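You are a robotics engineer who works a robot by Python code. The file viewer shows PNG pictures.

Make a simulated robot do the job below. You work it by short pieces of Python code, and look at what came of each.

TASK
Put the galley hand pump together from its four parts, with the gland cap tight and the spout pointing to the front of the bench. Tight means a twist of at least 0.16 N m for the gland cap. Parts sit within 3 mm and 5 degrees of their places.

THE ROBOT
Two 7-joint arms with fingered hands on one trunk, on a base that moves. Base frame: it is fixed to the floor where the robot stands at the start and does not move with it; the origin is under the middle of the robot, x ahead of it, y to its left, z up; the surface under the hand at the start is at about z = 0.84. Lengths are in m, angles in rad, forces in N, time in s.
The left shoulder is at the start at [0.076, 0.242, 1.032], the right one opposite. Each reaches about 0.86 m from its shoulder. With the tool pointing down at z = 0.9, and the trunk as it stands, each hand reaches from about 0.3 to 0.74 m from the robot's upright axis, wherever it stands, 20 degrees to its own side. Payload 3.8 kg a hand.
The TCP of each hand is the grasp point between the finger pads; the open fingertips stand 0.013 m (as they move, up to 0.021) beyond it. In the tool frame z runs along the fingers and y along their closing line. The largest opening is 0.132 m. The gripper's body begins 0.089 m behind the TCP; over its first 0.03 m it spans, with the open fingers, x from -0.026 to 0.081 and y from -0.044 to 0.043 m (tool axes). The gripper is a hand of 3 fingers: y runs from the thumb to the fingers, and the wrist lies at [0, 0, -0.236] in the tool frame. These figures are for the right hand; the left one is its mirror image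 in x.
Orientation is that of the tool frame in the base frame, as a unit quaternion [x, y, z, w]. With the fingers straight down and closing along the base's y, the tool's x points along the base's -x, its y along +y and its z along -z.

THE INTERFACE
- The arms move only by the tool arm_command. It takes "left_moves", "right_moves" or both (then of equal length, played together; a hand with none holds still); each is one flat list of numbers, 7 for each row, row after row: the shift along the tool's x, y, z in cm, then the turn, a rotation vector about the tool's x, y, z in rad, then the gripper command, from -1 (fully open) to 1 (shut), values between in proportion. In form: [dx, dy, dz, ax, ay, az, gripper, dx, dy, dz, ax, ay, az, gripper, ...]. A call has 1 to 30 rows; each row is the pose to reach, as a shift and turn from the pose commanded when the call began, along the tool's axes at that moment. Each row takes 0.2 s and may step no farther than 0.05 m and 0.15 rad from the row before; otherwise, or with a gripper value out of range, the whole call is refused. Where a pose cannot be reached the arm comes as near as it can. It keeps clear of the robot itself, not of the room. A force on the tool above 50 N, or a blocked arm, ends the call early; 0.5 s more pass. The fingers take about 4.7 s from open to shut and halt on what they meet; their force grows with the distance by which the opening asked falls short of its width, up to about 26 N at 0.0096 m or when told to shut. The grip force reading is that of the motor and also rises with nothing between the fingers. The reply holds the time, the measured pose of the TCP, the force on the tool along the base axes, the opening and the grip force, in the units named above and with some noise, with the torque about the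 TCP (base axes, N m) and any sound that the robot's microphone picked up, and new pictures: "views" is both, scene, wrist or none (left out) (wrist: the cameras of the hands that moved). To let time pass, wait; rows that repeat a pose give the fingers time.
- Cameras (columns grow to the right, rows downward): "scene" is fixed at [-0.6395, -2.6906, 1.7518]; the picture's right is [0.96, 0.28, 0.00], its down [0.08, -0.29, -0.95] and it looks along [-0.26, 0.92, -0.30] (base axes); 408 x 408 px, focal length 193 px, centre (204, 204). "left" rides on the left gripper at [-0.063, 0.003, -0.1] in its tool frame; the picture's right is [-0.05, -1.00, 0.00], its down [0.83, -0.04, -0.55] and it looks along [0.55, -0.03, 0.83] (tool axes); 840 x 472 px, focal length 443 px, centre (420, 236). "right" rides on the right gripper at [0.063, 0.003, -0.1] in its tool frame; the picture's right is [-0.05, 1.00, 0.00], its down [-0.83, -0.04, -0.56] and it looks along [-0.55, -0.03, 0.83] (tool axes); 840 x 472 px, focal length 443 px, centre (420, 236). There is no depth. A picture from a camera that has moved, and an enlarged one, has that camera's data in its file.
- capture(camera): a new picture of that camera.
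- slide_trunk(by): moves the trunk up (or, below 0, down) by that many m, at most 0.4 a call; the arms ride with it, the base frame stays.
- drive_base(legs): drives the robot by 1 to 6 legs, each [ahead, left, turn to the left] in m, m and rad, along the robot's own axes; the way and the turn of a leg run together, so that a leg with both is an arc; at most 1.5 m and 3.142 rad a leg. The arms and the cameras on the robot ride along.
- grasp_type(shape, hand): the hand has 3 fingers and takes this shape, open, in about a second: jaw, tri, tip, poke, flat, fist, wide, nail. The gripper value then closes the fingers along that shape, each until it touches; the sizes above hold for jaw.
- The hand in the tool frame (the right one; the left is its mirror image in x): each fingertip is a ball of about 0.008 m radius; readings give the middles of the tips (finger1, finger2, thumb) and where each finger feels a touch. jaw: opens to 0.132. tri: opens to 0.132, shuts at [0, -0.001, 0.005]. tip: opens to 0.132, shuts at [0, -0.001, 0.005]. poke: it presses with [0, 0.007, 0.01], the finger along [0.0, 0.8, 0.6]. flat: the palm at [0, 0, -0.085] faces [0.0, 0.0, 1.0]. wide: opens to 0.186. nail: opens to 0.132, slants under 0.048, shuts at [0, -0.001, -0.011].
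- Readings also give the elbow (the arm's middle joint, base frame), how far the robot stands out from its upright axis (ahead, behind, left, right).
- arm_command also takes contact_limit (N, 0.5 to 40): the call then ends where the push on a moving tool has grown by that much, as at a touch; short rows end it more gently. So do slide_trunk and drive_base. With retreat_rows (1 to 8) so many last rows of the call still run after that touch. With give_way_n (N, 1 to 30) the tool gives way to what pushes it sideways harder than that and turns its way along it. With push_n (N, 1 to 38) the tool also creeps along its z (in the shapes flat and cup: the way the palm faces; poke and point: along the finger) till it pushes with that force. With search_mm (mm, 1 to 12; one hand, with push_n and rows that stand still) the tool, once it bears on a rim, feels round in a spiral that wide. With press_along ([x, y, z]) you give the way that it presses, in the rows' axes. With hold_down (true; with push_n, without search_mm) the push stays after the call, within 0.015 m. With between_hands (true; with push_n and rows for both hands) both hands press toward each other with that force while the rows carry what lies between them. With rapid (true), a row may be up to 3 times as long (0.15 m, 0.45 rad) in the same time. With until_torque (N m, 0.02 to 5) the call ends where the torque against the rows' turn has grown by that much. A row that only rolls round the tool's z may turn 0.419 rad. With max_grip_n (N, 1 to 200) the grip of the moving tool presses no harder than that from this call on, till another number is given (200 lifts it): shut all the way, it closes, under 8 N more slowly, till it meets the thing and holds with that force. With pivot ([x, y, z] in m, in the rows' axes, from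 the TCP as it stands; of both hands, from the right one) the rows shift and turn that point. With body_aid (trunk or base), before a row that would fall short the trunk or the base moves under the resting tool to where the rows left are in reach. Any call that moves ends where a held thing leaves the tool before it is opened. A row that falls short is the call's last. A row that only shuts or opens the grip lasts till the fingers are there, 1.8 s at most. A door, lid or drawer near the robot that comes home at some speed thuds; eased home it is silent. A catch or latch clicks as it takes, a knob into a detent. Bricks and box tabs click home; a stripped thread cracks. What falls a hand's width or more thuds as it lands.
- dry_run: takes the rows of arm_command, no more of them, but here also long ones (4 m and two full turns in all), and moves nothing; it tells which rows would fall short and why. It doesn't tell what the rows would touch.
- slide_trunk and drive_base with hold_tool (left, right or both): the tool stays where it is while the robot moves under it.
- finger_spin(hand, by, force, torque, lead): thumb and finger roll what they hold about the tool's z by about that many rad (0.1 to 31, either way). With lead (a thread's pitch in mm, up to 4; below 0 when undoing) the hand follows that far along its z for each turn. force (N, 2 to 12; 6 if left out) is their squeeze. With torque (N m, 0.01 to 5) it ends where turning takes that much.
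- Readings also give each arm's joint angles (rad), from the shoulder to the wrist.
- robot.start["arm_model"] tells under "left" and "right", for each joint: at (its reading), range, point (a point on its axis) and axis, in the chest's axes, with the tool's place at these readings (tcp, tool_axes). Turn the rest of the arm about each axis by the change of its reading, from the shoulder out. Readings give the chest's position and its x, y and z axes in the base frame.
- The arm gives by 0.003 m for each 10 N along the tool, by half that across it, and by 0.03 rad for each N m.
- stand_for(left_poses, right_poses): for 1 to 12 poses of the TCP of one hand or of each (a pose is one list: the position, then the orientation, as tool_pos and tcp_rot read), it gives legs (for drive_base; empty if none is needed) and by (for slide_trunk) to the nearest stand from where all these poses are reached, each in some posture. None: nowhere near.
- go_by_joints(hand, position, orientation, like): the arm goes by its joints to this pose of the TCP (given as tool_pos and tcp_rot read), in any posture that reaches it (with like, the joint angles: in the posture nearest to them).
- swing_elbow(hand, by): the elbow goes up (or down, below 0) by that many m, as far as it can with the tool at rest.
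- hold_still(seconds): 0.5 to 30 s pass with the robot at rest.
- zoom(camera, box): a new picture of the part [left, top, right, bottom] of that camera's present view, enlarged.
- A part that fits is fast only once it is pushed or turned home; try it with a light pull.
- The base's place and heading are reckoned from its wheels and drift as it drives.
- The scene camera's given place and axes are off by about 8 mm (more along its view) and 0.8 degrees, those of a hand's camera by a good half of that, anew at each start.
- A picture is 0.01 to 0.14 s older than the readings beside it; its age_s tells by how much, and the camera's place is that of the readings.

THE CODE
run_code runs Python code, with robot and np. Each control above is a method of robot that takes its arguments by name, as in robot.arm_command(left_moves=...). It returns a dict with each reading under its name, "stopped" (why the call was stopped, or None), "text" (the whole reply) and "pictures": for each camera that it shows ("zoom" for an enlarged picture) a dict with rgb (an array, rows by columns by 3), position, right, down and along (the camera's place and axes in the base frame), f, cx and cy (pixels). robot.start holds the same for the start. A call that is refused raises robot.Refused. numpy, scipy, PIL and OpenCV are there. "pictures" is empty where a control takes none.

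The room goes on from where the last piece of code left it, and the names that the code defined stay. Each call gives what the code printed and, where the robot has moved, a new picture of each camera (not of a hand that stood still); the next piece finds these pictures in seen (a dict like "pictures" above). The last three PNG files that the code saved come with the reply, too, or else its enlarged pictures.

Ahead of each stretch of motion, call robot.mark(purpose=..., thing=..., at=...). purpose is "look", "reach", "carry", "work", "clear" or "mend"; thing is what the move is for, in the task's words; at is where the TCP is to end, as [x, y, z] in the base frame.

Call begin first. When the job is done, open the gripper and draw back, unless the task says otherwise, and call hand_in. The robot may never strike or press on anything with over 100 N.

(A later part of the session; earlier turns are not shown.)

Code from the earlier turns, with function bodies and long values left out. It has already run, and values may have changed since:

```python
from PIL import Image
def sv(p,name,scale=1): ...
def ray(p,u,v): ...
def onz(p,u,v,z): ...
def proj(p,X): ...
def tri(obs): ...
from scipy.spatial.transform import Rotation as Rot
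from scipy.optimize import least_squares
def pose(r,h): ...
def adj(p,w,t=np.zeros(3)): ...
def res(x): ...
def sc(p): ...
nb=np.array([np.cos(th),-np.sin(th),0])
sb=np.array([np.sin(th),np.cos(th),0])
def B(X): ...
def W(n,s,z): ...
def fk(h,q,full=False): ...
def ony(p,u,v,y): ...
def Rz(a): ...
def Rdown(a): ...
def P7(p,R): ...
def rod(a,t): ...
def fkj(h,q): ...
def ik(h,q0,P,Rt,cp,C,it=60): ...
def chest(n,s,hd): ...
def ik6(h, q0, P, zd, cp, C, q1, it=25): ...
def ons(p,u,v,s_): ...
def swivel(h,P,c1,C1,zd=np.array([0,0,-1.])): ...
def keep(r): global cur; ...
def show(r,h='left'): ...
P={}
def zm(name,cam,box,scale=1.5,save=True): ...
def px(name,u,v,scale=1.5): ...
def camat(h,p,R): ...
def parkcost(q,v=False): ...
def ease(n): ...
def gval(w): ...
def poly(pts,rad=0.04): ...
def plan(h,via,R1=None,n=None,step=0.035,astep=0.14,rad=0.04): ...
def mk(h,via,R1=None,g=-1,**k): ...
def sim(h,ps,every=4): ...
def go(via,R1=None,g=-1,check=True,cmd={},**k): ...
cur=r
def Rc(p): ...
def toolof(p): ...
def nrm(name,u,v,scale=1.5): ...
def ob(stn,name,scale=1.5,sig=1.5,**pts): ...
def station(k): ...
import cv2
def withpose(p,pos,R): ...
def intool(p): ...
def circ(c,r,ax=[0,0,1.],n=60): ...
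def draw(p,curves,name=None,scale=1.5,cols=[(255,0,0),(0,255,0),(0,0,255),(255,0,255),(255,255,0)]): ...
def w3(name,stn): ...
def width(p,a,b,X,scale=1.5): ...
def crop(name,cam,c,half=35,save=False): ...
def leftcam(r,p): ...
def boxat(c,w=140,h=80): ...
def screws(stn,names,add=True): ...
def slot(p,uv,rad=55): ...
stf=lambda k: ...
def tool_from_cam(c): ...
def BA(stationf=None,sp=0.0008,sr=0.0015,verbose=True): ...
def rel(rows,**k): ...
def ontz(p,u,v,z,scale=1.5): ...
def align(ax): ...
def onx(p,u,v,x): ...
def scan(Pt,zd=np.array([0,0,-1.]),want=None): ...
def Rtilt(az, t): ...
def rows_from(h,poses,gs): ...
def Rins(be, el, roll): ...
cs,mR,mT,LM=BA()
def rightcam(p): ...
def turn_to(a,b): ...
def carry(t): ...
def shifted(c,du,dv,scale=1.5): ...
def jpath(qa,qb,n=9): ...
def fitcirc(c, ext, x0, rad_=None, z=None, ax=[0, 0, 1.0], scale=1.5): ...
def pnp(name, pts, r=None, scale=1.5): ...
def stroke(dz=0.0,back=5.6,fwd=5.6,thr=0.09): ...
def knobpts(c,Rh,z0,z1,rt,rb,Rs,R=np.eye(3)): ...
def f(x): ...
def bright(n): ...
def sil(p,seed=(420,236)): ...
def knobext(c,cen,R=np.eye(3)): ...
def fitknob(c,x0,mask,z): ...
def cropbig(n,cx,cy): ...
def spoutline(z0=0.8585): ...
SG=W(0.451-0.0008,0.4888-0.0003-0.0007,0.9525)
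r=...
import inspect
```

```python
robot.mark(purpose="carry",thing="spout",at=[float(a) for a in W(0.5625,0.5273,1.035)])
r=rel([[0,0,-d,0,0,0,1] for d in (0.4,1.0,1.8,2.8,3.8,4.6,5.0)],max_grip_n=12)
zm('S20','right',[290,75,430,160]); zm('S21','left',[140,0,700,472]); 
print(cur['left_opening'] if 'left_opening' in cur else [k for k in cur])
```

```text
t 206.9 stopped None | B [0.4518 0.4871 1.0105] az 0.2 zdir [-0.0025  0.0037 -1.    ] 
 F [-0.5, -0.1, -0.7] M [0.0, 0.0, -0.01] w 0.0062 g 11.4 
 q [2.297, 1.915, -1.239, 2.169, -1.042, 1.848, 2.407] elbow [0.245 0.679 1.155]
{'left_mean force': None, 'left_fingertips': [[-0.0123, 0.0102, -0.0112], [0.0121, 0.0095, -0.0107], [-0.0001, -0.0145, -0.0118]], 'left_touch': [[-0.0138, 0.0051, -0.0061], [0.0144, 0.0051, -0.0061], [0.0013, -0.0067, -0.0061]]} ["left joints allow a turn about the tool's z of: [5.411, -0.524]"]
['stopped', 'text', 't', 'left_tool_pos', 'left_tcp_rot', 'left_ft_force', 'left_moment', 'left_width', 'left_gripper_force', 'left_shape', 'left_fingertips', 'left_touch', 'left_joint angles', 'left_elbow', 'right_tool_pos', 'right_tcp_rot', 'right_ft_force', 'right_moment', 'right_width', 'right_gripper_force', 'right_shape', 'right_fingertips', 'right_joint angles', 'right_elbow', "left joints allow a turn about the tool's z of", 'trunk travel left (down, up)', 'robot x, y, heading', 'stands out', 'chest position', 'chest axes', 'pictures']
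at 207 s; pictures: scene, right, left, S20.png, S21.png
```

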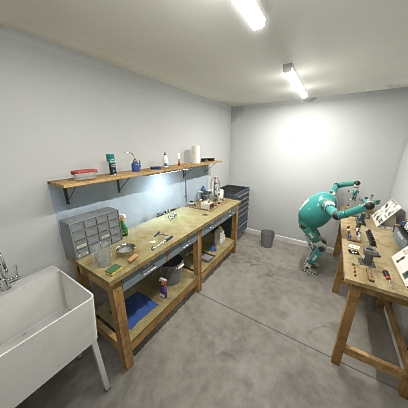

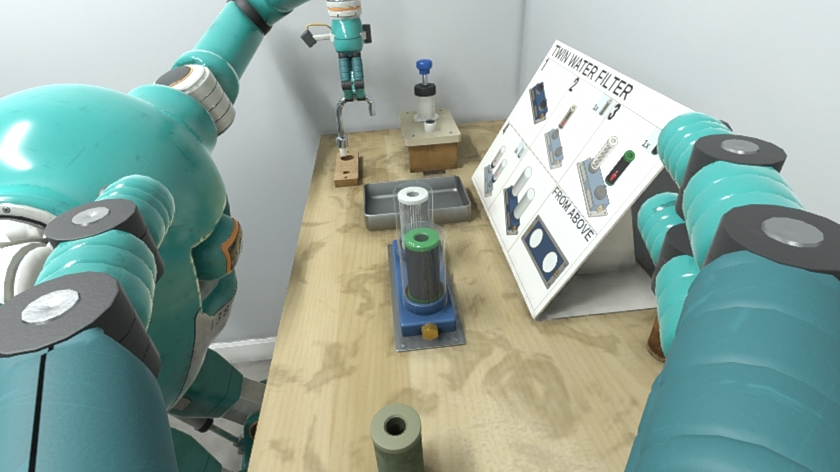

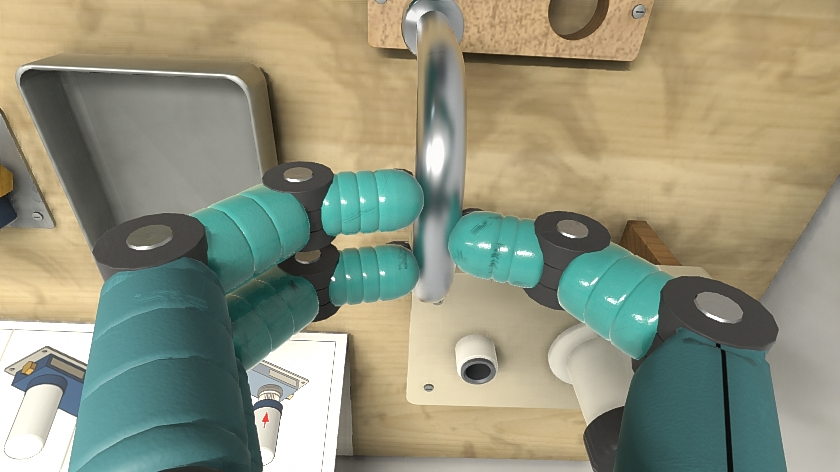

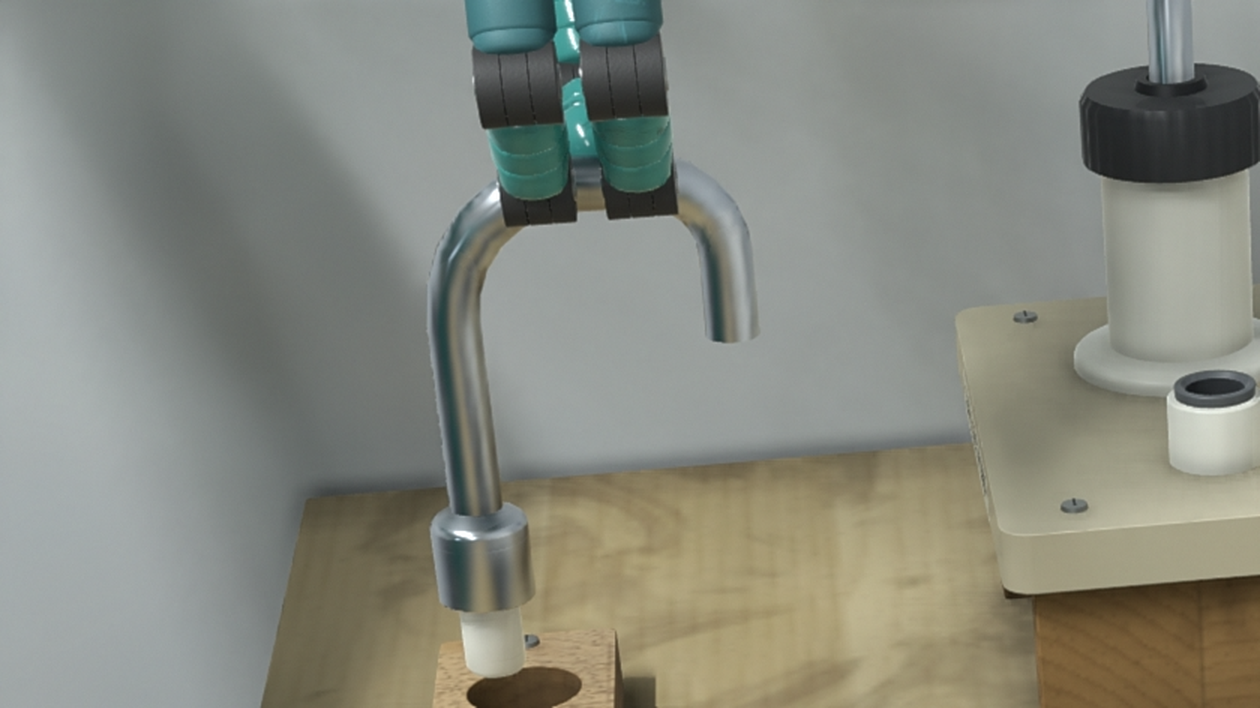

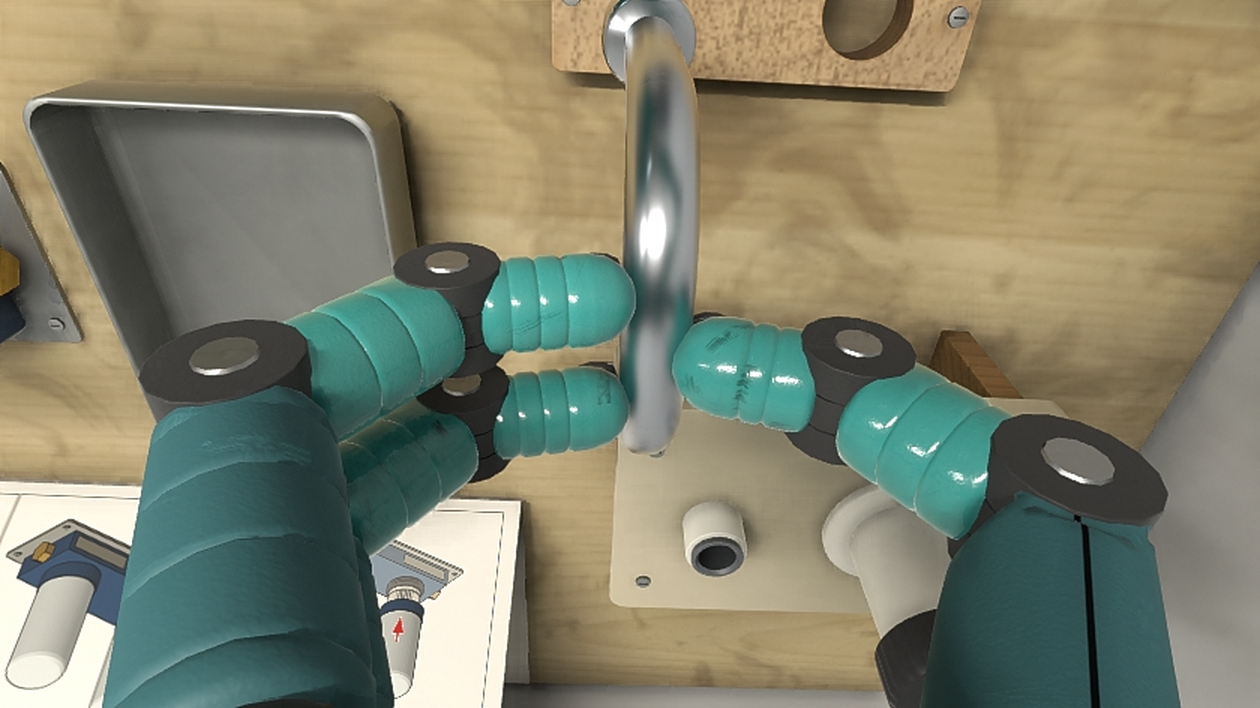

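```python
zm('S22','left',[365,0,505,80]); zm('S23','left',[365,240,505,320]); zm('S24','left',[300,40,580,200])
print(P['S20']['rgb'].shape,P['S22']['rgb'].shape, list(cs.keys()))
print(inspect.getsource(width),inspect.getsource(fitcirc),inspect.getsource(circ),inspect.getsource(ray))
```

```text
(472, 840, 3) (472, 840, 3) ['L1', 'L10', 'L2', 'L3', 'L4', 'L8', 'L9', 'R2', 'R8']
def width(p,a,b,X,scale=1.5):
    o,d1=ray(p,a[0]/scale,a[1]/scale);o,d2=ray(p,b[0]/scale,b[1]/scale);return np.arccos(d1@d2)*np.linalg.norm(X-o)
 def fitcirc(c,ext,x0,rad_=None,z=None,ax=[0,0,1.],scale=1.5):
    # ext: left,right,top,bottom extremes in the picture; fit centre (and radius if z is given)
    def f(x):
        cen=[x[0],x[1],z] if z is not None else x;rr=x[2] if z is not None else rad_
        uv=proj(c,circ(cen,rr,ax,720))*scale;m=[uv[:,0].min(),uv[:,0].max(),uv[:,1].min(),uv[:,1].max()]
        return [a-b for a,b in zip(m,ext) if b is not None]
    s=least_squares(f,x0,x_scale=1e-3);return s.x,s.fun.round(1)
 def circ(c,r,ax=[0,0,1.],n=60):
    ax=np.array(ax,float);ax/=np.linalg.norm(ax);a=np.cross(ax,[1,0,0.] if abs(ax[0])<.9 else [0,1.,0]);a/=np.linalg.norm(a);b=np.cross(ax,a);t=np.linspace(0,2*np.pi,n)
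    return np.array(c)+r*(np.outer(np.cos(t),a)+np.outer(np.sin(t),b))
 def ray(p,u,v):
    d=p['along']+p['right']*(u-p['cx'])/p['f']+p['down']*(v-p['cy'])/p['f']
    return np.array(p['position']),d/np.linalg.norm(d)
at 207 s; pictures: S22.png, S23.png, S24.png
```

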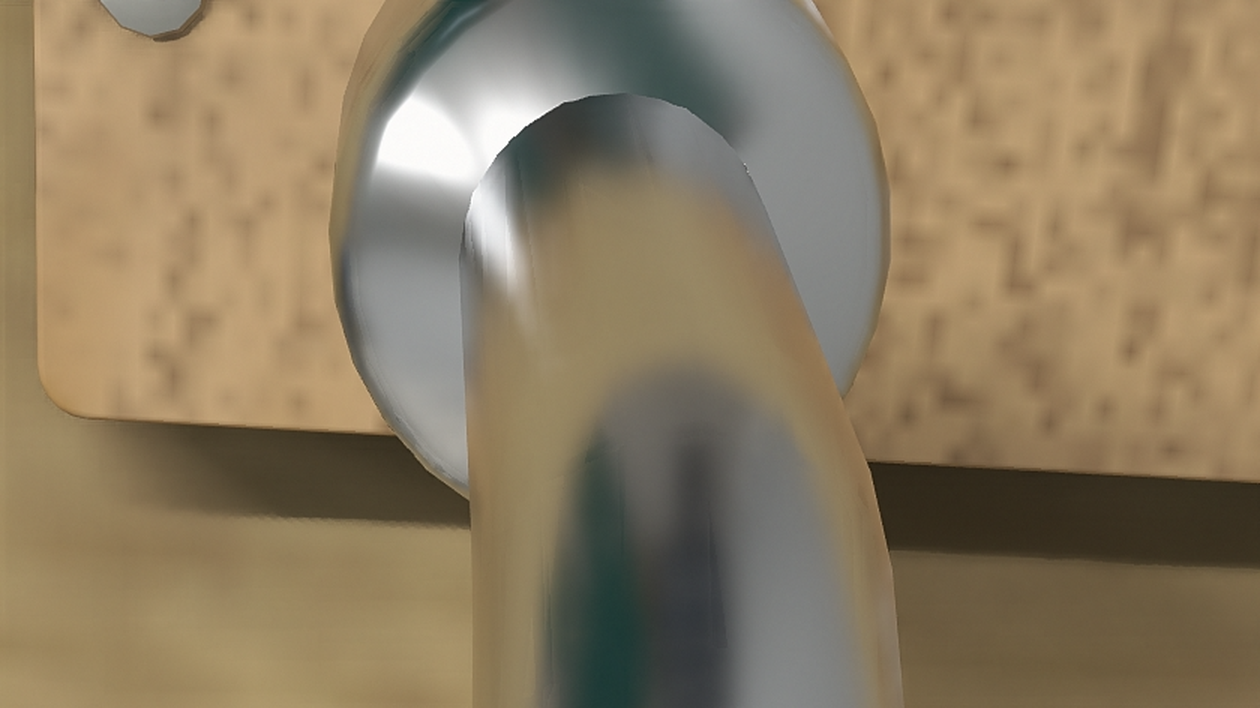

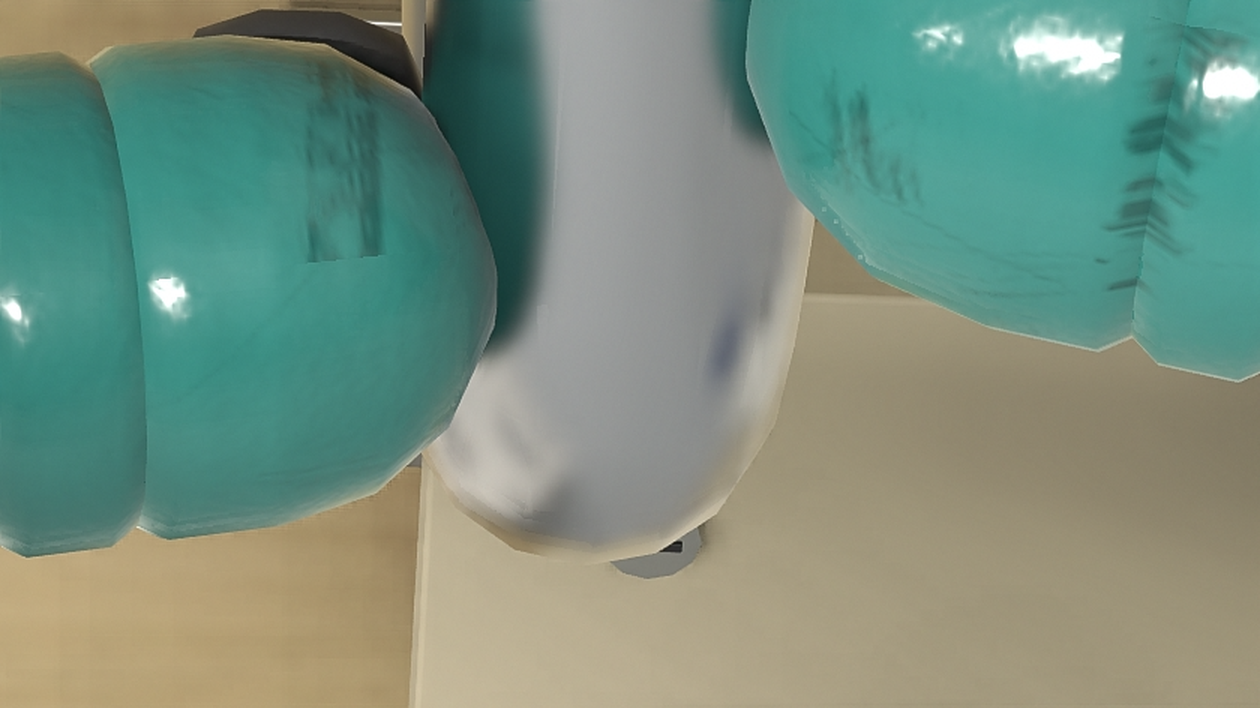

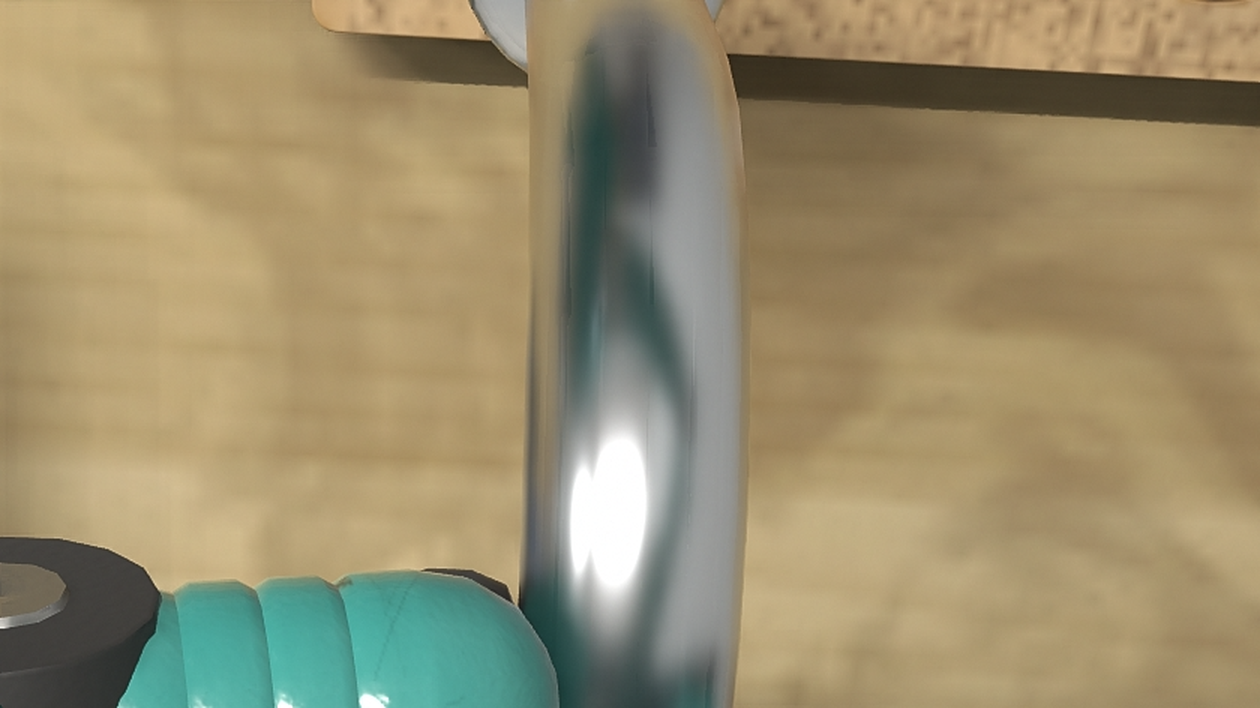

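```python
cr=withpose(P['S20'],*cs['R8'])
for l,uv in (('p1',(1074,506)),('p3',(1025,317)),('sock',(1215,385))):
    print(l,(proj(cr,LM[l])*1.5).round(1),uv)
d=np.array([1074,506])-proj(cr,LM['p1'])*1.5
cr2=shifted(cr,*d)
p,R=pose(cur,'left')
pts={'riser top':(454.5,320),'riser bot':(473.5,500),'collar top':(479.5,528),'collar bot':(487,590),'spig':(491.5,615),'spig end':(496,664),'out top':(725.5,250),'out end':(733.5,332),'f1':(531,168),'f2':(636,161)}
for k,(u,v) in pts.items():
    X=ons(cr2,u/1.5,v/1.5,0.4875 if k[0]!='f' else 0.4775);print(k,np.round(X,4),(R.T@(W(*X)-p)).round(4))
print(width(cr2,(462,615),(521,615),W(.412,.4875,.91)),width(cr2,(431,528),(528,528),W(.412,.4875,.935)),width(cr2,(428,320),(481,320),W(.412,.4875,.99)))
# left cam in tool frame
c=intool(P['S22'])
for z in (0.07,0.073,0.076): print('riser foot',z,onz(c,612/1.5,243/1.5,z).round(4))
print(fitcirc(c,[338,888,None,None],[-0.039,0,0.075],rad_=0.012))
```

```text
p1 [1073.8  502.8] (1074, 506)
p3 [1024.7  313.2] (1025, 317)
sock [1214.2  384. ] (1215, 385)
riser top [0.4155 0.4875 0.9884] [-0.0363 -0.0004  0.0222]
riser bot [0.4135 0.4875 0.9438] [-0.0382 -0.0003  0.0668]
collar top [0.4139 0.4875 0.9366] [-0.0378 -0.0003  0.074 ]
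collar bot [0.4134 0.4875 0.9204] [-0.0382 -0.0002  0.0902]
spig [0.4135 0.4875 0.9138] [-0.038  -0.0002  0.0968]
spig end [0.4128 0.4875 0.9008] [-0.0387 -0.0001  0.1098]
out top [0.4812 0.4875 0.9998] [ 0.0294 -0.0003  0.0106]
out end [0.481  0.4875 0.98  ] [ 0.0292 -0.0002  0.0304]
f1 [0.4389 0.4775 1.0254] [-0.0129  0.0095 -0.0149]
f2 [0.4631 0.4775 1.0251] [ 0.0112  0.0096 -0.0146]
0.014520079504375217 0.02351165527625708 0.012417194920959244
riser foot 0.07 [-0.0394 -0.0002  0.07  ]
riser foot 0.073 [-0.039  -0.0003  0.073 ]
riser foot 0.076 [-0.0385 -0.0004  0.076 ]
(array([-0.037 , -0.0006,  0.078 ]), array([-0.,  0.]))
at 207 s; pictures: none, as the robot has not moved
```

```python
def spout_line(H,L,rb1,rb2,drop,n=25):
    # origin: collar bottom centre; x toward outlet, z up
    a=np.linspace(0,np.pi/2,n)
    pts=[np.c_[np.zeros(n),np.zeros(n),np.linspace(0.02,H-rb1,n)],np.c_[rb1-rb1*np.cos(a),0*a,H-rb1+rb1*np.sin(a)],np.c_[np.linspace(rb1,L-rb2,n),0*a,H+0*a],np.c_[L-rb2+rb2*np.sin(a),0*a,H-rb2+rb2*np.cos(a)],np.c_[L+0*a,0*a,np.linspace(H-rb2,H-drop,n)]]
    return np.vstack(pts)
def raydist(o,d,C):
    A=C[:-1];Bv=C[1:]-A;best=1e9
    Pp=np.eye(3)-np.outer(d,d);a=(A-o)@Pp;b=Bv@Pp
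    t=np.clip(-(a*b).sum(1)/np.maximum((b*b).sum(1),1e-14),0,1)
    return np.linalg.norm(a+b*t[:,None],axis=1).min()
p,R=pose(cur,'left')
def totool(c): return dict(c,position=R.T@(c['position']-p),right=R.T@c['right'],down=R.T@c['down'],along=R.T@c['along'])
cR=totool(cr2);c22,c23,c24=[intool(P[k]) for k in ('S22','S23','S24')]
tube=[(cR,428,320),(cR,481,320),(cR,437,410),(cR,490.5,410),(cR,447,500),(cR,500,500),(cR,707,330),(cR,760,330),(cR,700,260),(cR,753,260),(cR,462,208),(cR,497,250),(cR,732,190),(cR,690,226),(cR,590,211),(cR,585,158),
 (c22,460,270),(c22,470,500),(c22,473,700),(c22,765,210),(c22,845,400),(c22,892,575),(c22,902,700),(c24,528,400),(c24,748,400),(c24,522,600),(c24,736,690),(c23,815,215),(c23,422,80),(c23,795,340),(c23,423,452),(c23,590,563),(c23,755,455)]
collar=[(cR,431,528),(cR,528,522),(cR,439,592),(cR,535,585),(c22,330,235),(c22,889,230),(c22,343,100),(c22,400,432)]
spig=[(cR,462,617),(cR,521,613),(cR,467,664),(cR,525,658)]
F0=np.diag([1,-1,-1.])
def model(x):
    Rs=Rot.from_rotvec(x[3:6]).as_matrix()@F0
    return Rs,x[:3]+spout_line(*x[6:10],0.042)@Rs.T
def f(x):
    Rs,C=model(x);e=[]
    for lst,CC,rr in ((tube,C,x[10]),(collar,x[:3]+np.array([[0,0,0],[0,0,0.017]])@Rs.T,0.012),(spig,x[:3]+np.array([[0,0,0.01],[0,0,-0.03]])@Rs.T,x[11])):
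        for c,u,v in lst:
            o,d=ray(c,u/1.5,v/1.5)
            if c is cR:o=o+[x[12],0,x[13]]
            e.append((raydist(o,d,CC)-rr)/0.0002)
    return e+[x[12]/0.001,x[13]/0.001,(x[2]-0.091-x[13])/0.0005]
s=least_squares(f,[-0.038,-0.0004,0.091,0,-0.025,0,0.101,0.066,0.024,0.018,0.0065,0.0075,0,0],x_scale=1e-3)
xs=s.x;print(xs.round(4),s.fun.round(1))
Rs,C=model(xs);print(Rs.round(4),'spigot end',(xs[:3]+Rs@[0,0,-0.019]).round(4))
```

```text
[-0.0396  0.      0.0918 -0.0165 -0.0212 -0.006   0.0988  0.066   0.0301
  0.0162  0.0063  0.0073 -0.0015  0.0006] [-2.2  1.4  1.  -0.5  3.1 -2.3 -0.4  0.9  0.5 -0.7 -1.4 -1.4  1.2  0.9
 -1.7 -1.7  0.8  0.7  0.7  0.   0.7  0.6  0.2 -0.1  0.   0.1  1.   0.3
 -1.4 -0.2  1.1 -0.3 -1.1 -1.5 -0.3 -1.1 -1.  -0.4 -0.6 -0.7  0.3 -1.3
  1.5  0.2 -0.4 -1.5  0.6  0.5]
[[ 0.9998 -0.0062  0.0212]
 [-0.0059 -0.9998 -0.0165]
 [ 0.0213  0.0164 -0.9996]] spigot end [-0.04    0.0004  0.1108]
at 207 s; pictures: none, as the robot has not moved
```

```python
Rs=Rot.from_rotvec([-0.0155,-0.023,-0.006]).as_matrix()@F0
cb=np.array([-0.0392,0.0,0.0916]); se=cb+Rs@[0,0,-0.019]
az=np.radians(179.8);xw=np.cos(az)*nb+np.sin(az)*sb;Rw=np.stack([xw,np.cross([0,0,1.],xw),[0,0,1.]],1)
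Rt=Rw@Rs.T
sock=np.array(LM['sock']); pt=sock+[0,0,0.008]-Rt@se
print(B(pt))
p0,R0=pose(cur,'left')
n=30;v=np.minimum(1,np.minimum(np.arange(1,n+1)/5,np.arange(n,0,-1)/6));ss=np.cumsum(v)/v.sum()
Rz=lambda a:Rot.from_rotvec([0,0,a]).as_matrix()
dR=Rot.from_matrix((Rz(-np.pi)@R0).T@Rt).as_rotvec()
fpath,L=poly([p0,W(0.475,0.492,1.05),W(0.525,0.51,1.068),pt],0.04)
poses=[(fpath(s_),Rz(-np.pi*s_)@R0@Rot.from_rotvec(dR*s_).as_matrix()) for s_ in ss]
for pp,RR in poses[::3]+poses[-1:]: print(B(pp).round(3),B(pp+RR@se).round(3))
rows=rows_from('left',poses,[1]*n)
print(robot.dry_run(left_moves=rows)['text'])
print(sim('left',poses))
```

```text
[0.5644 0.5291 1.0617]
[0.452 0.487 1.011] [0.413 0.488 0.901]
[0.457 0.488 1.02 ] [0.419 0.498 0.91 ]
[0.466 0.49  1.034] [0.434 0.513 0.924]
[0.477 0.493 1.047] [0.456 0.526 0.936]
[0.491 0.498 1.055] [0.484 0.536 0.944]
[0.506 0.503 1.061] [0.513 0.541 0.95 ]
[0.521 0.509 1.065] [0.541 0.542 0.953]
[0.537 0.516 1.066] [0.567 0.538 0.954]
[0.552 0.523 1.064] [0.588 0.533 0.952]
[0.562 0.528 1.062] [0.599 0.528 0.951]
[0.564 0.529 1.062] [0.601 0.527 0.95 ]
every row is in reach
left fingertips at the last pose, as now bent (base frame): [[0.704, 0.359, 1.071], [0.681, 0.366, 1.071], [0.685, 0.34, 1.072]]
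0 [ 2.3   1.91 -1.24  2.16 -1.04  1.85  2.38] 0.0 elbow [0.24 0.68 1.15] wrist [0.45 0.49 1.25]
4 [ 2.32  1.88 -1.23  2.11 -1.04  1.89  2.03] 0.0 elbow [0.25 0.68 1.15] wrist [0.46 0.49 1.26]
8 [ 2.37  1.84 -1.24  2.03 -1.05  1.93  1.51] 0.0 elbow [0.26 0.67 1.16] wrist [0.47 0.49 1.28]
12 [ 2.41  1.8  -1.29  1.94 -1.07  1.95  0.97] 0.0 elbow [0.28 0.67 1.16] wrist [0.49 0.5  1.29]
16 [ 2.47  1.76 -1.36  1.85 -1.09  1.96  0.42] 0.0 elbow [0.29 0.66 1.17] wrist [0.51 0.51 1.3 ]
20 [ 2.53  1.72 -1.46  1.75 -1.12  1.96 -0.14] 0.0 elbow [0.3  0.65 1.18] wrist [0.53 0.52 1.3 ]
24 [ 2.58  1.68 -1.58  1.65 -1.14  1.94 -0.71] 0.0 elbow [0.31 0.65 1.18] wrist [0.56 0.53 1.3 ]
28 [ 2.66  1.65 -1.7   1.59 -1.14  1.91 -1.05] 0.0 elbow [0.31 0.64 1.19] wrist [0.57 0.53 1.3 ]
29 [ 2.68  1.64 -1.73  1.59 -1.14  1.91 -1.08] 0.0 elbow [0.31 0.64 1.19] wrist [0.57 0.53 1.3 ]
None
at 207 s; pictures: scene
```

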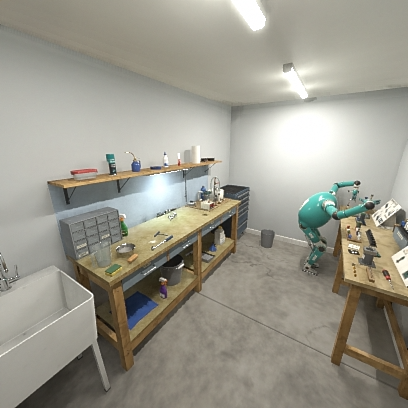

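```python
r=keep(robot.arm_command(left_moves=rows,max_grip_n=12));show(r);print(r['left_touch'],r['left_fingertips'])
zm('S25','right',[355,55,495,145]); zm('S26','left',[365,0,505,80])
p,R=pose(cur,'left');print('spigot end',B(p+R@se),'axis',B(R@Rs[:,2]))
```

```text
t 213.3 stopped None | B [0.5636 0.5289 1.0597] az 179.3 zdir [-0.0267 -0.0117 -0.9996] 
 F [-0.1, 0.3, -0.2] M [-0.02, 0.04, 0.01] w 0.0062 g 12.2 
 q [2.285, 1.634, -1.225, 1.592, -1.206, 2.021, -1.026] elbow [0.328 0.648 1.16 ]
[[-0.0137, 0.0051, -0.0058], [0.014, 0.0053, -0.0058], [0.0014, -0.0075, -0.0061]] [[-0.0123, 0.0102, -0.0112], [0.0121, 0.0095, -0.0107], [-0.0001, -0.0145, -0.0118]]
spigot end [0.6003 0.5274 0.9481] axis [ 0.0036 -0.0036  1.    ]
at 213 s; pictures: scene, right, left, S25.png, S26.png
```

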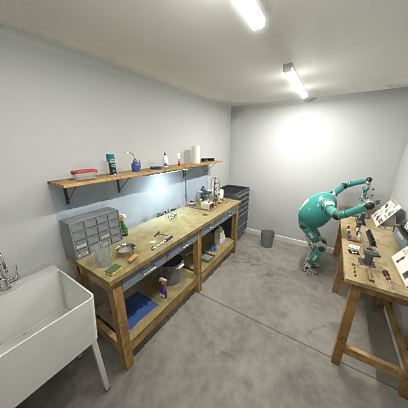

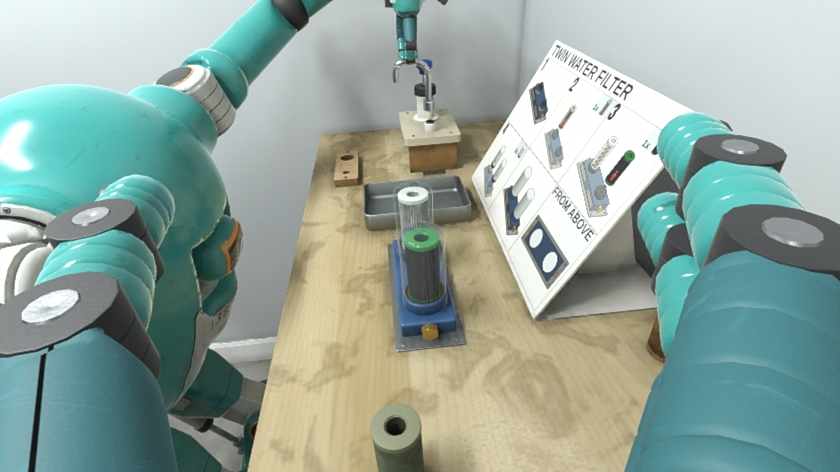

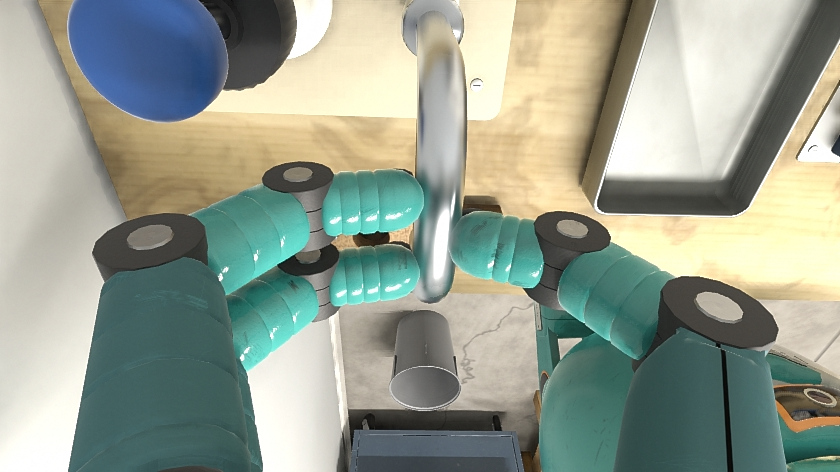

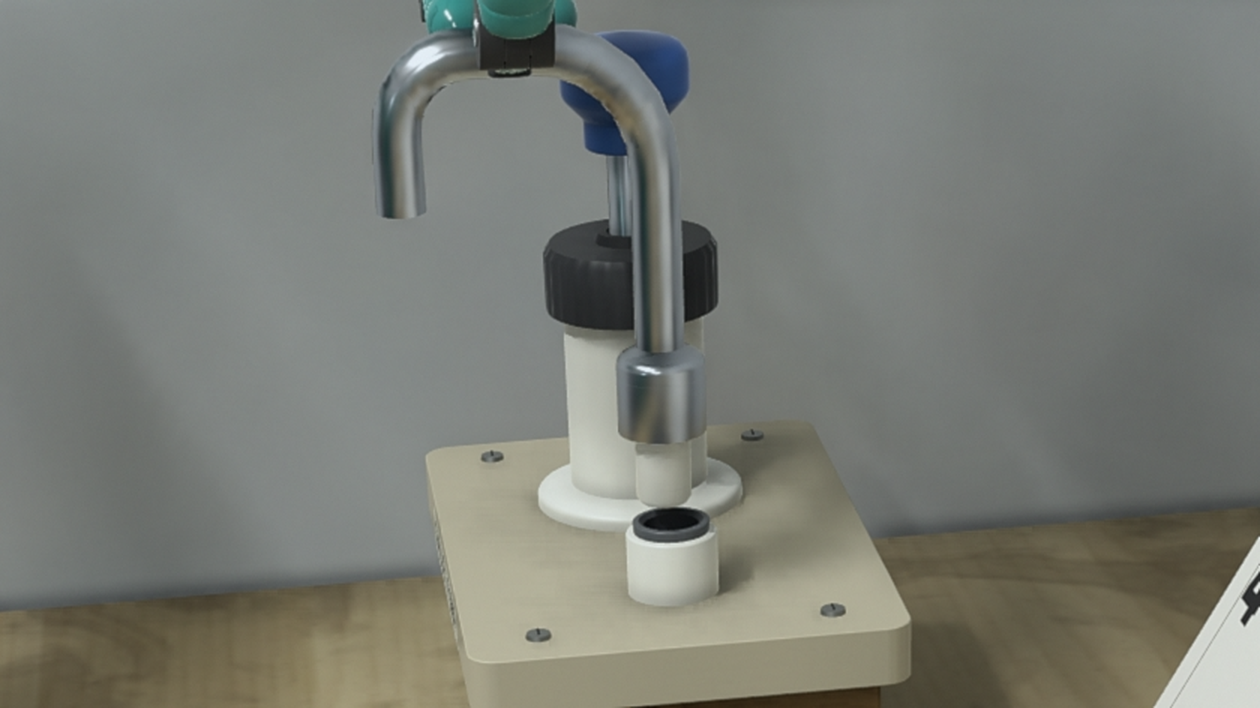

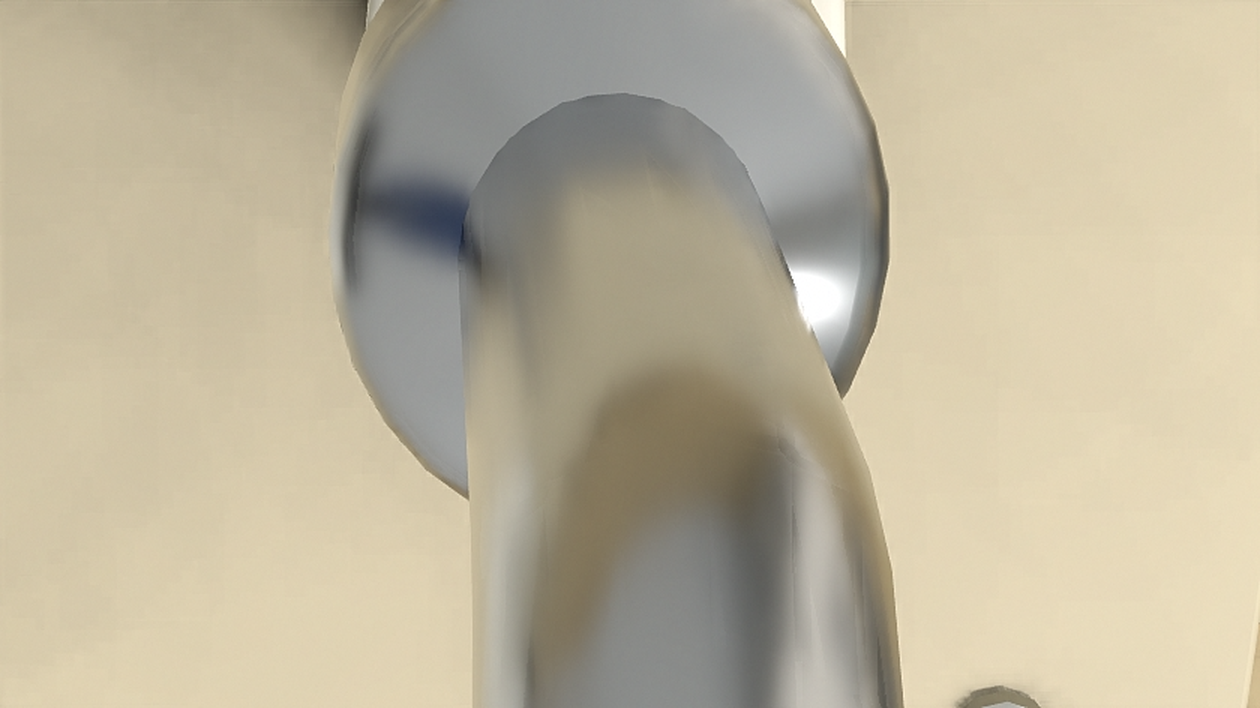

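```python
cr=withpose(P['S25'],*cs['R8'])
for l,uv in (('p1',(538,635)),('p2',(833,610)),('p3',(492,456)),('p4',(752,435)),('sock',(671.5,521))):
    print(l,(proj(cr,LM[l])*1.5).round(1),uv)
for k,(u,v) in {'riser top':(655.5,180),'riser bot':(660,340),'collar top':(660.5,368),'collar bot':(662,427),'spig end':(663.5,493),'sock':(671.5,521),'sock base':(673.5,585)}.items():
    print(k,np.round(ons(cr,u/1.5,v/1.5,0.5273),4))
p,R=pose(cur,'left')
c=intool(P['S26'])
zs=(R.T@(sock-p))[2];print('sock in tool',(R.T@(sock-p)).round(4))
for z in (zs+0.004,zs+0.012): 
    X=onz(c,606.5/1.5,10/1.5,z);print(X.round(4),'axis there',(cb+Rs[:,2]*(z-cb[2])/Rs[2,2]).round(4),width(c,(367,10),(846,10),X))
print(onz(c,612/1.5,243/1.5,0.072).round(4),(cb+Rs[:,2]*(0.072-cb[2])/Rs[2,2]).round(4))
im=cv2.resize(P['S25']['rgb'][210:420,330:570],None,fx=4.5,fy=4.5,interpolation=cv2.INTER_CUBIC);Image.fromarray(im).save('c.png')
```

```text
p1 [537.8 632.2] (538, 635)
p2 [833.1 607.7] (833, 610)
p3 [491.4 453.1] (492, 456)
p4 [752.5 432.3] (752, 435)
sock [670.4 520. ] (671.5, 521)
riser top [0.6007 0.5273 1.0324]
riser bot [0.6004 0.5273 0.9912]
collar top [0.6002 0.5273 0.9838]
collar bot [0.6001 0.5273 0.968 ]
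spig end [0.5998 0.5273 0.9499]
sock [0.6017 0.5273 0.9419]
sock base [0.6017 0.5273 0.9238]
sock in tool [-0.0409  0.0003  0.1164]
[-0.0429 -0.0009  0.1204] axis there [-0.0399  0.0004  0.1204] 0.02480551050600507
[-0.0421 -0.0012  0.1284] axis there [-0.04    0.0006  0.1284] 0.025672681818700416
[-0.0391 -0.0003  0.072 ] [-0.0387 -0.0003  0.072 ]
at 213 s; pictures: c.png
```

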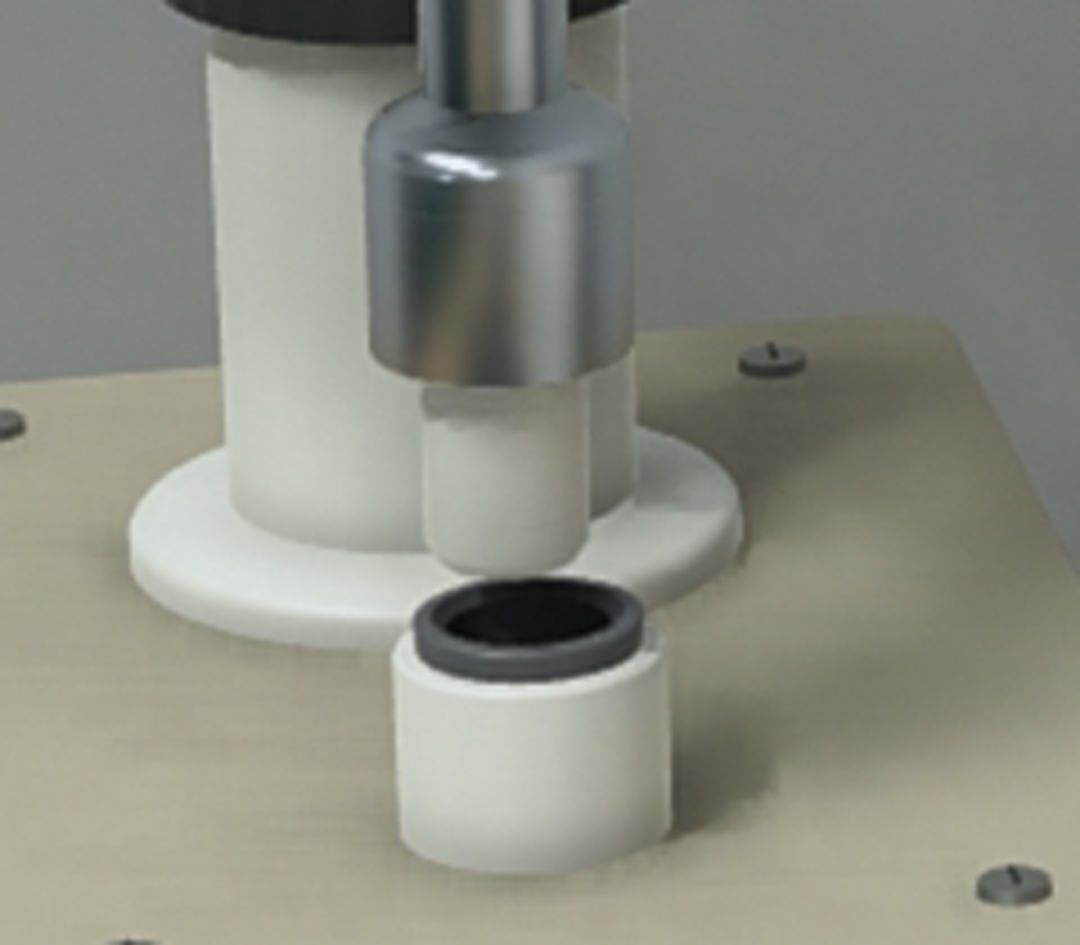

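```python
p,R=pose(cur,'left');dn=R.T@[0,0,-1.]
lat=np.array([-0.09,-0.115,0])
rr=[list(lat*a+dn*d)+[0,-0.009*a,0,1] for a,d in ((0.5,0.15),(1,0.35),(1,0.55))]
r=rel(rr,max_grip_n=12,contact_limit=3)
zm('S27','right',[355,55,495,145],save=False); zm('S28','left',[365,0,505,80])
p,R=pose(cur,'left');print('spigot end',B(p+R@se),'axis',B(R@Rs[:,2]))
im=cv2.resize(P['S27']['rgb'][210:420,330:570],None,fx=4.5,fy=4.5,interpolation=cv2.INTER_CUBIC);Image.fromarray(im).save('c.png')
```

```text
t 214.4 stopped None | B [0.5653 0.5287 1.0543] az 179.2 zdir [-0.0162 -0.0143 -0.9998] 
 F [0.8, 0.5, -0.1] M [-0.03, 0.04, -0.03] w 0.0062 g 12.3 
 q [2.272, 1.642, -1.223, 1.611, -1.21, 1.995, -1.023] elbow [0.326 0.647 1.161]
{'left_mean force': None, 'left_fingertips': [[-0.0123, 0.0102, -0.0112], [0.0121, 0.0095, -0.0107], [-0.0001, -0.0145, -0.0118]], 'left_touch': [[-0.0137, 0.0051, -0.0056], [0.013, 0.005, -0.0054], [0.0008, -0.0065, -0.0076]]} ["left joints allow a turn about the tool's z of: [1.92, -4.014]"]
spigot end [0.6032 0.5269 0.9431] axis [-0.0069 -0.001   1.    ]
at 214 s; pictures: scene, right, left, S28.png, c.png
```

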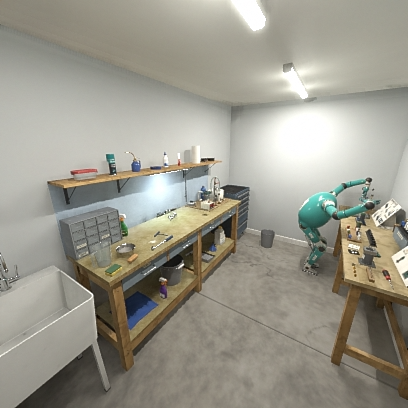

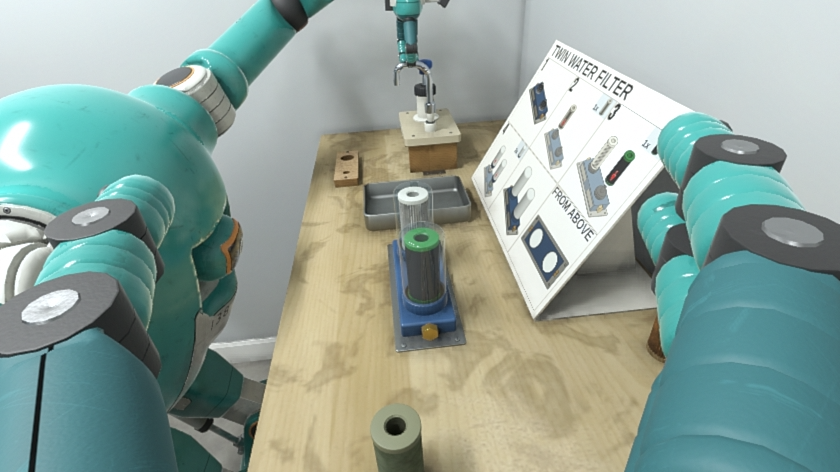

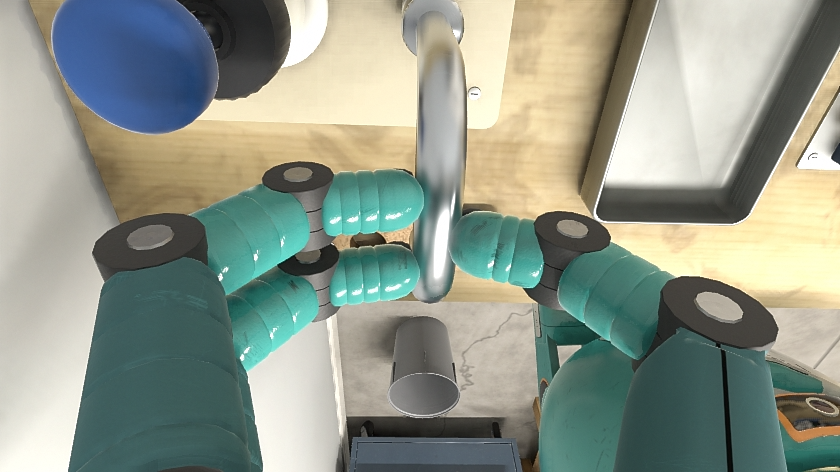

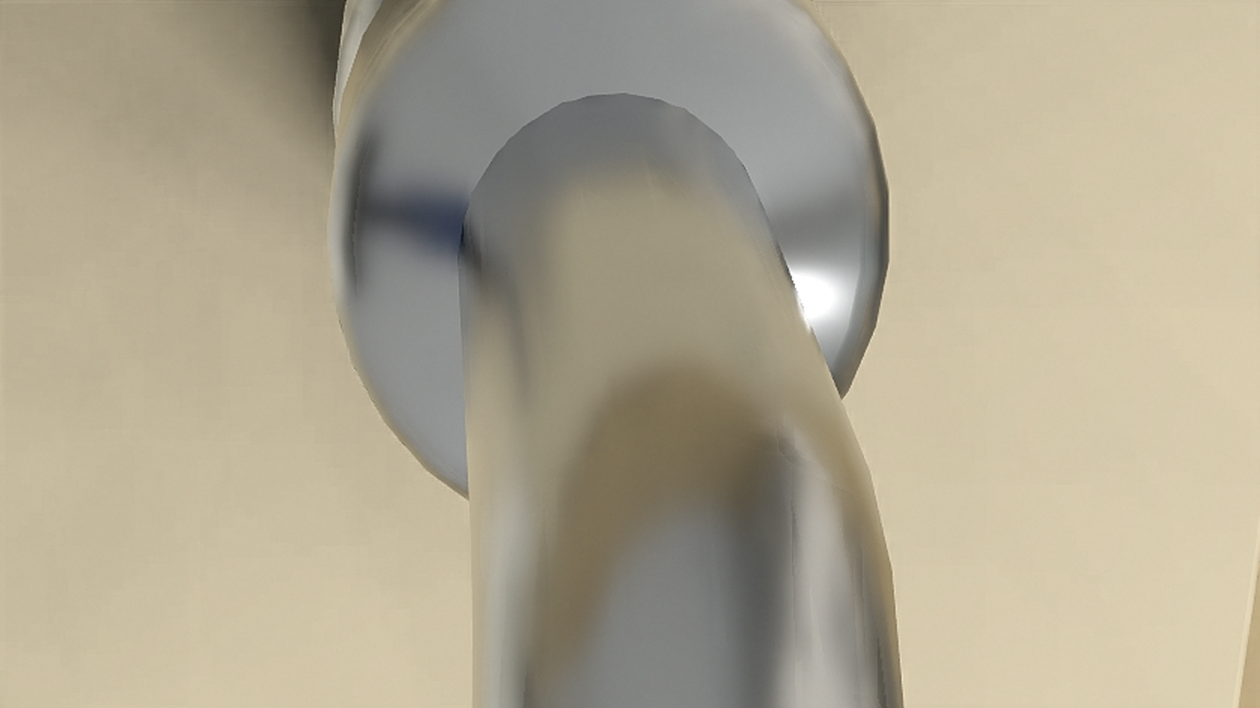

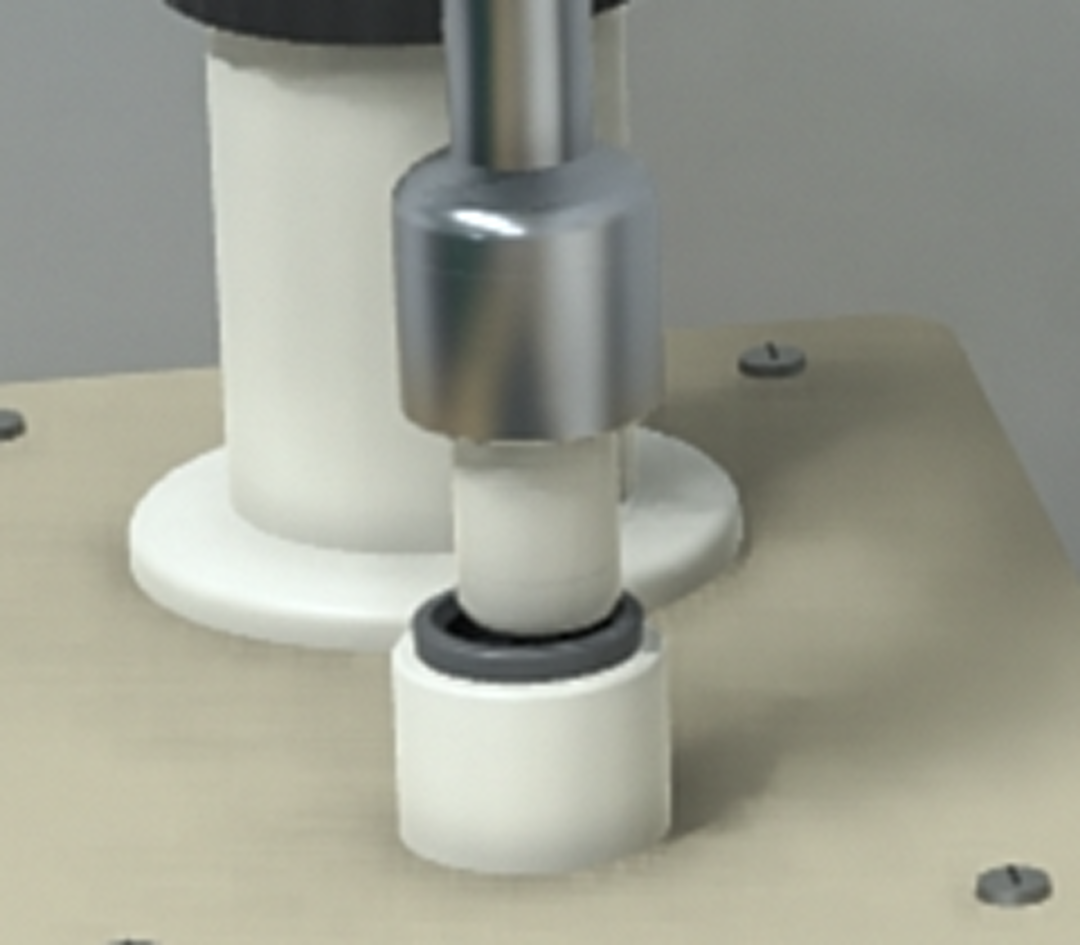

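```python
p,R=pose(cur,'left');dn=R.T@[0,0,-1.]
lat=np.array([0.085,0,0])
rr=[list(lat*a+dn*d)+[0,0,0,1] for a,d in ((1,0.05),(1,0.2),(1,0.4),(1,0.6),(1,0.8),(1,1.0),(1,1.2),(1,1.4),(1,1.6),(1,1.8),(1,2.0))]
r=rel(rr,max_grip_n=12,contact_limit=2.5)
zm('S29','right',[355,55,495,145],save=False); zm('S30','left',[365,0,505,80])
p,R=pose(cur,'left');print('spigot end',B(p+R@se),'axis',B(R@Rs[:,2]))
im=cv2.resize(P['S29']['rgb'][210:420,330:570],None,fx=4.5,fy=4.5,interpolation=cv2.INTER_CUBIC);Image.fromarray(im).save('c.png')
```

```text
t 217.4 stopped stopped in row 11 (left hand): the force on the tool changed by as much as was asked; the commanded pose now lies on the row's line, as far along as the tool got | B [0.5645 0.5276 1.0367] az 179.2 zdir [-0.0162 -0.0143 -0.9998] 
 F [-0.6, 0.5, 0.7] M [0.03, 0.02, 0.01] w 0.0063 g 12.5 
 q [2.232, 1.663, -1.229, 1.655, -1.211, 1.946, -1.018] elbow [0.318 0.652 1.156]
{'left_mean force': None, 'left_fingertips': [[-0.0123, 0.0102, -0.0112], [0.0121, 0.0095, -0.0107], [-0.0001, -0.0145, -0.0118]], 'left_touch': [[-0.0143, 0.0048, -0.0061], [0.0137, 0.0054, -0.0063], [0.0007, -0.0068, -0.0064]]} ["left joints allow a turn about the tool's z of: [1.92, -4.014]", "stopped in row 11 (left hand): the force on the tool changed by as much as was asked; the commanded pose now lies on the row's line, as far along as the tool got"]
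spigot end [0.6023 0.5258 0.9255] axis [-0.0069 -0.001   1.    ]
at 217 s; pictures: scene, right, left, S30.png, c.png
```

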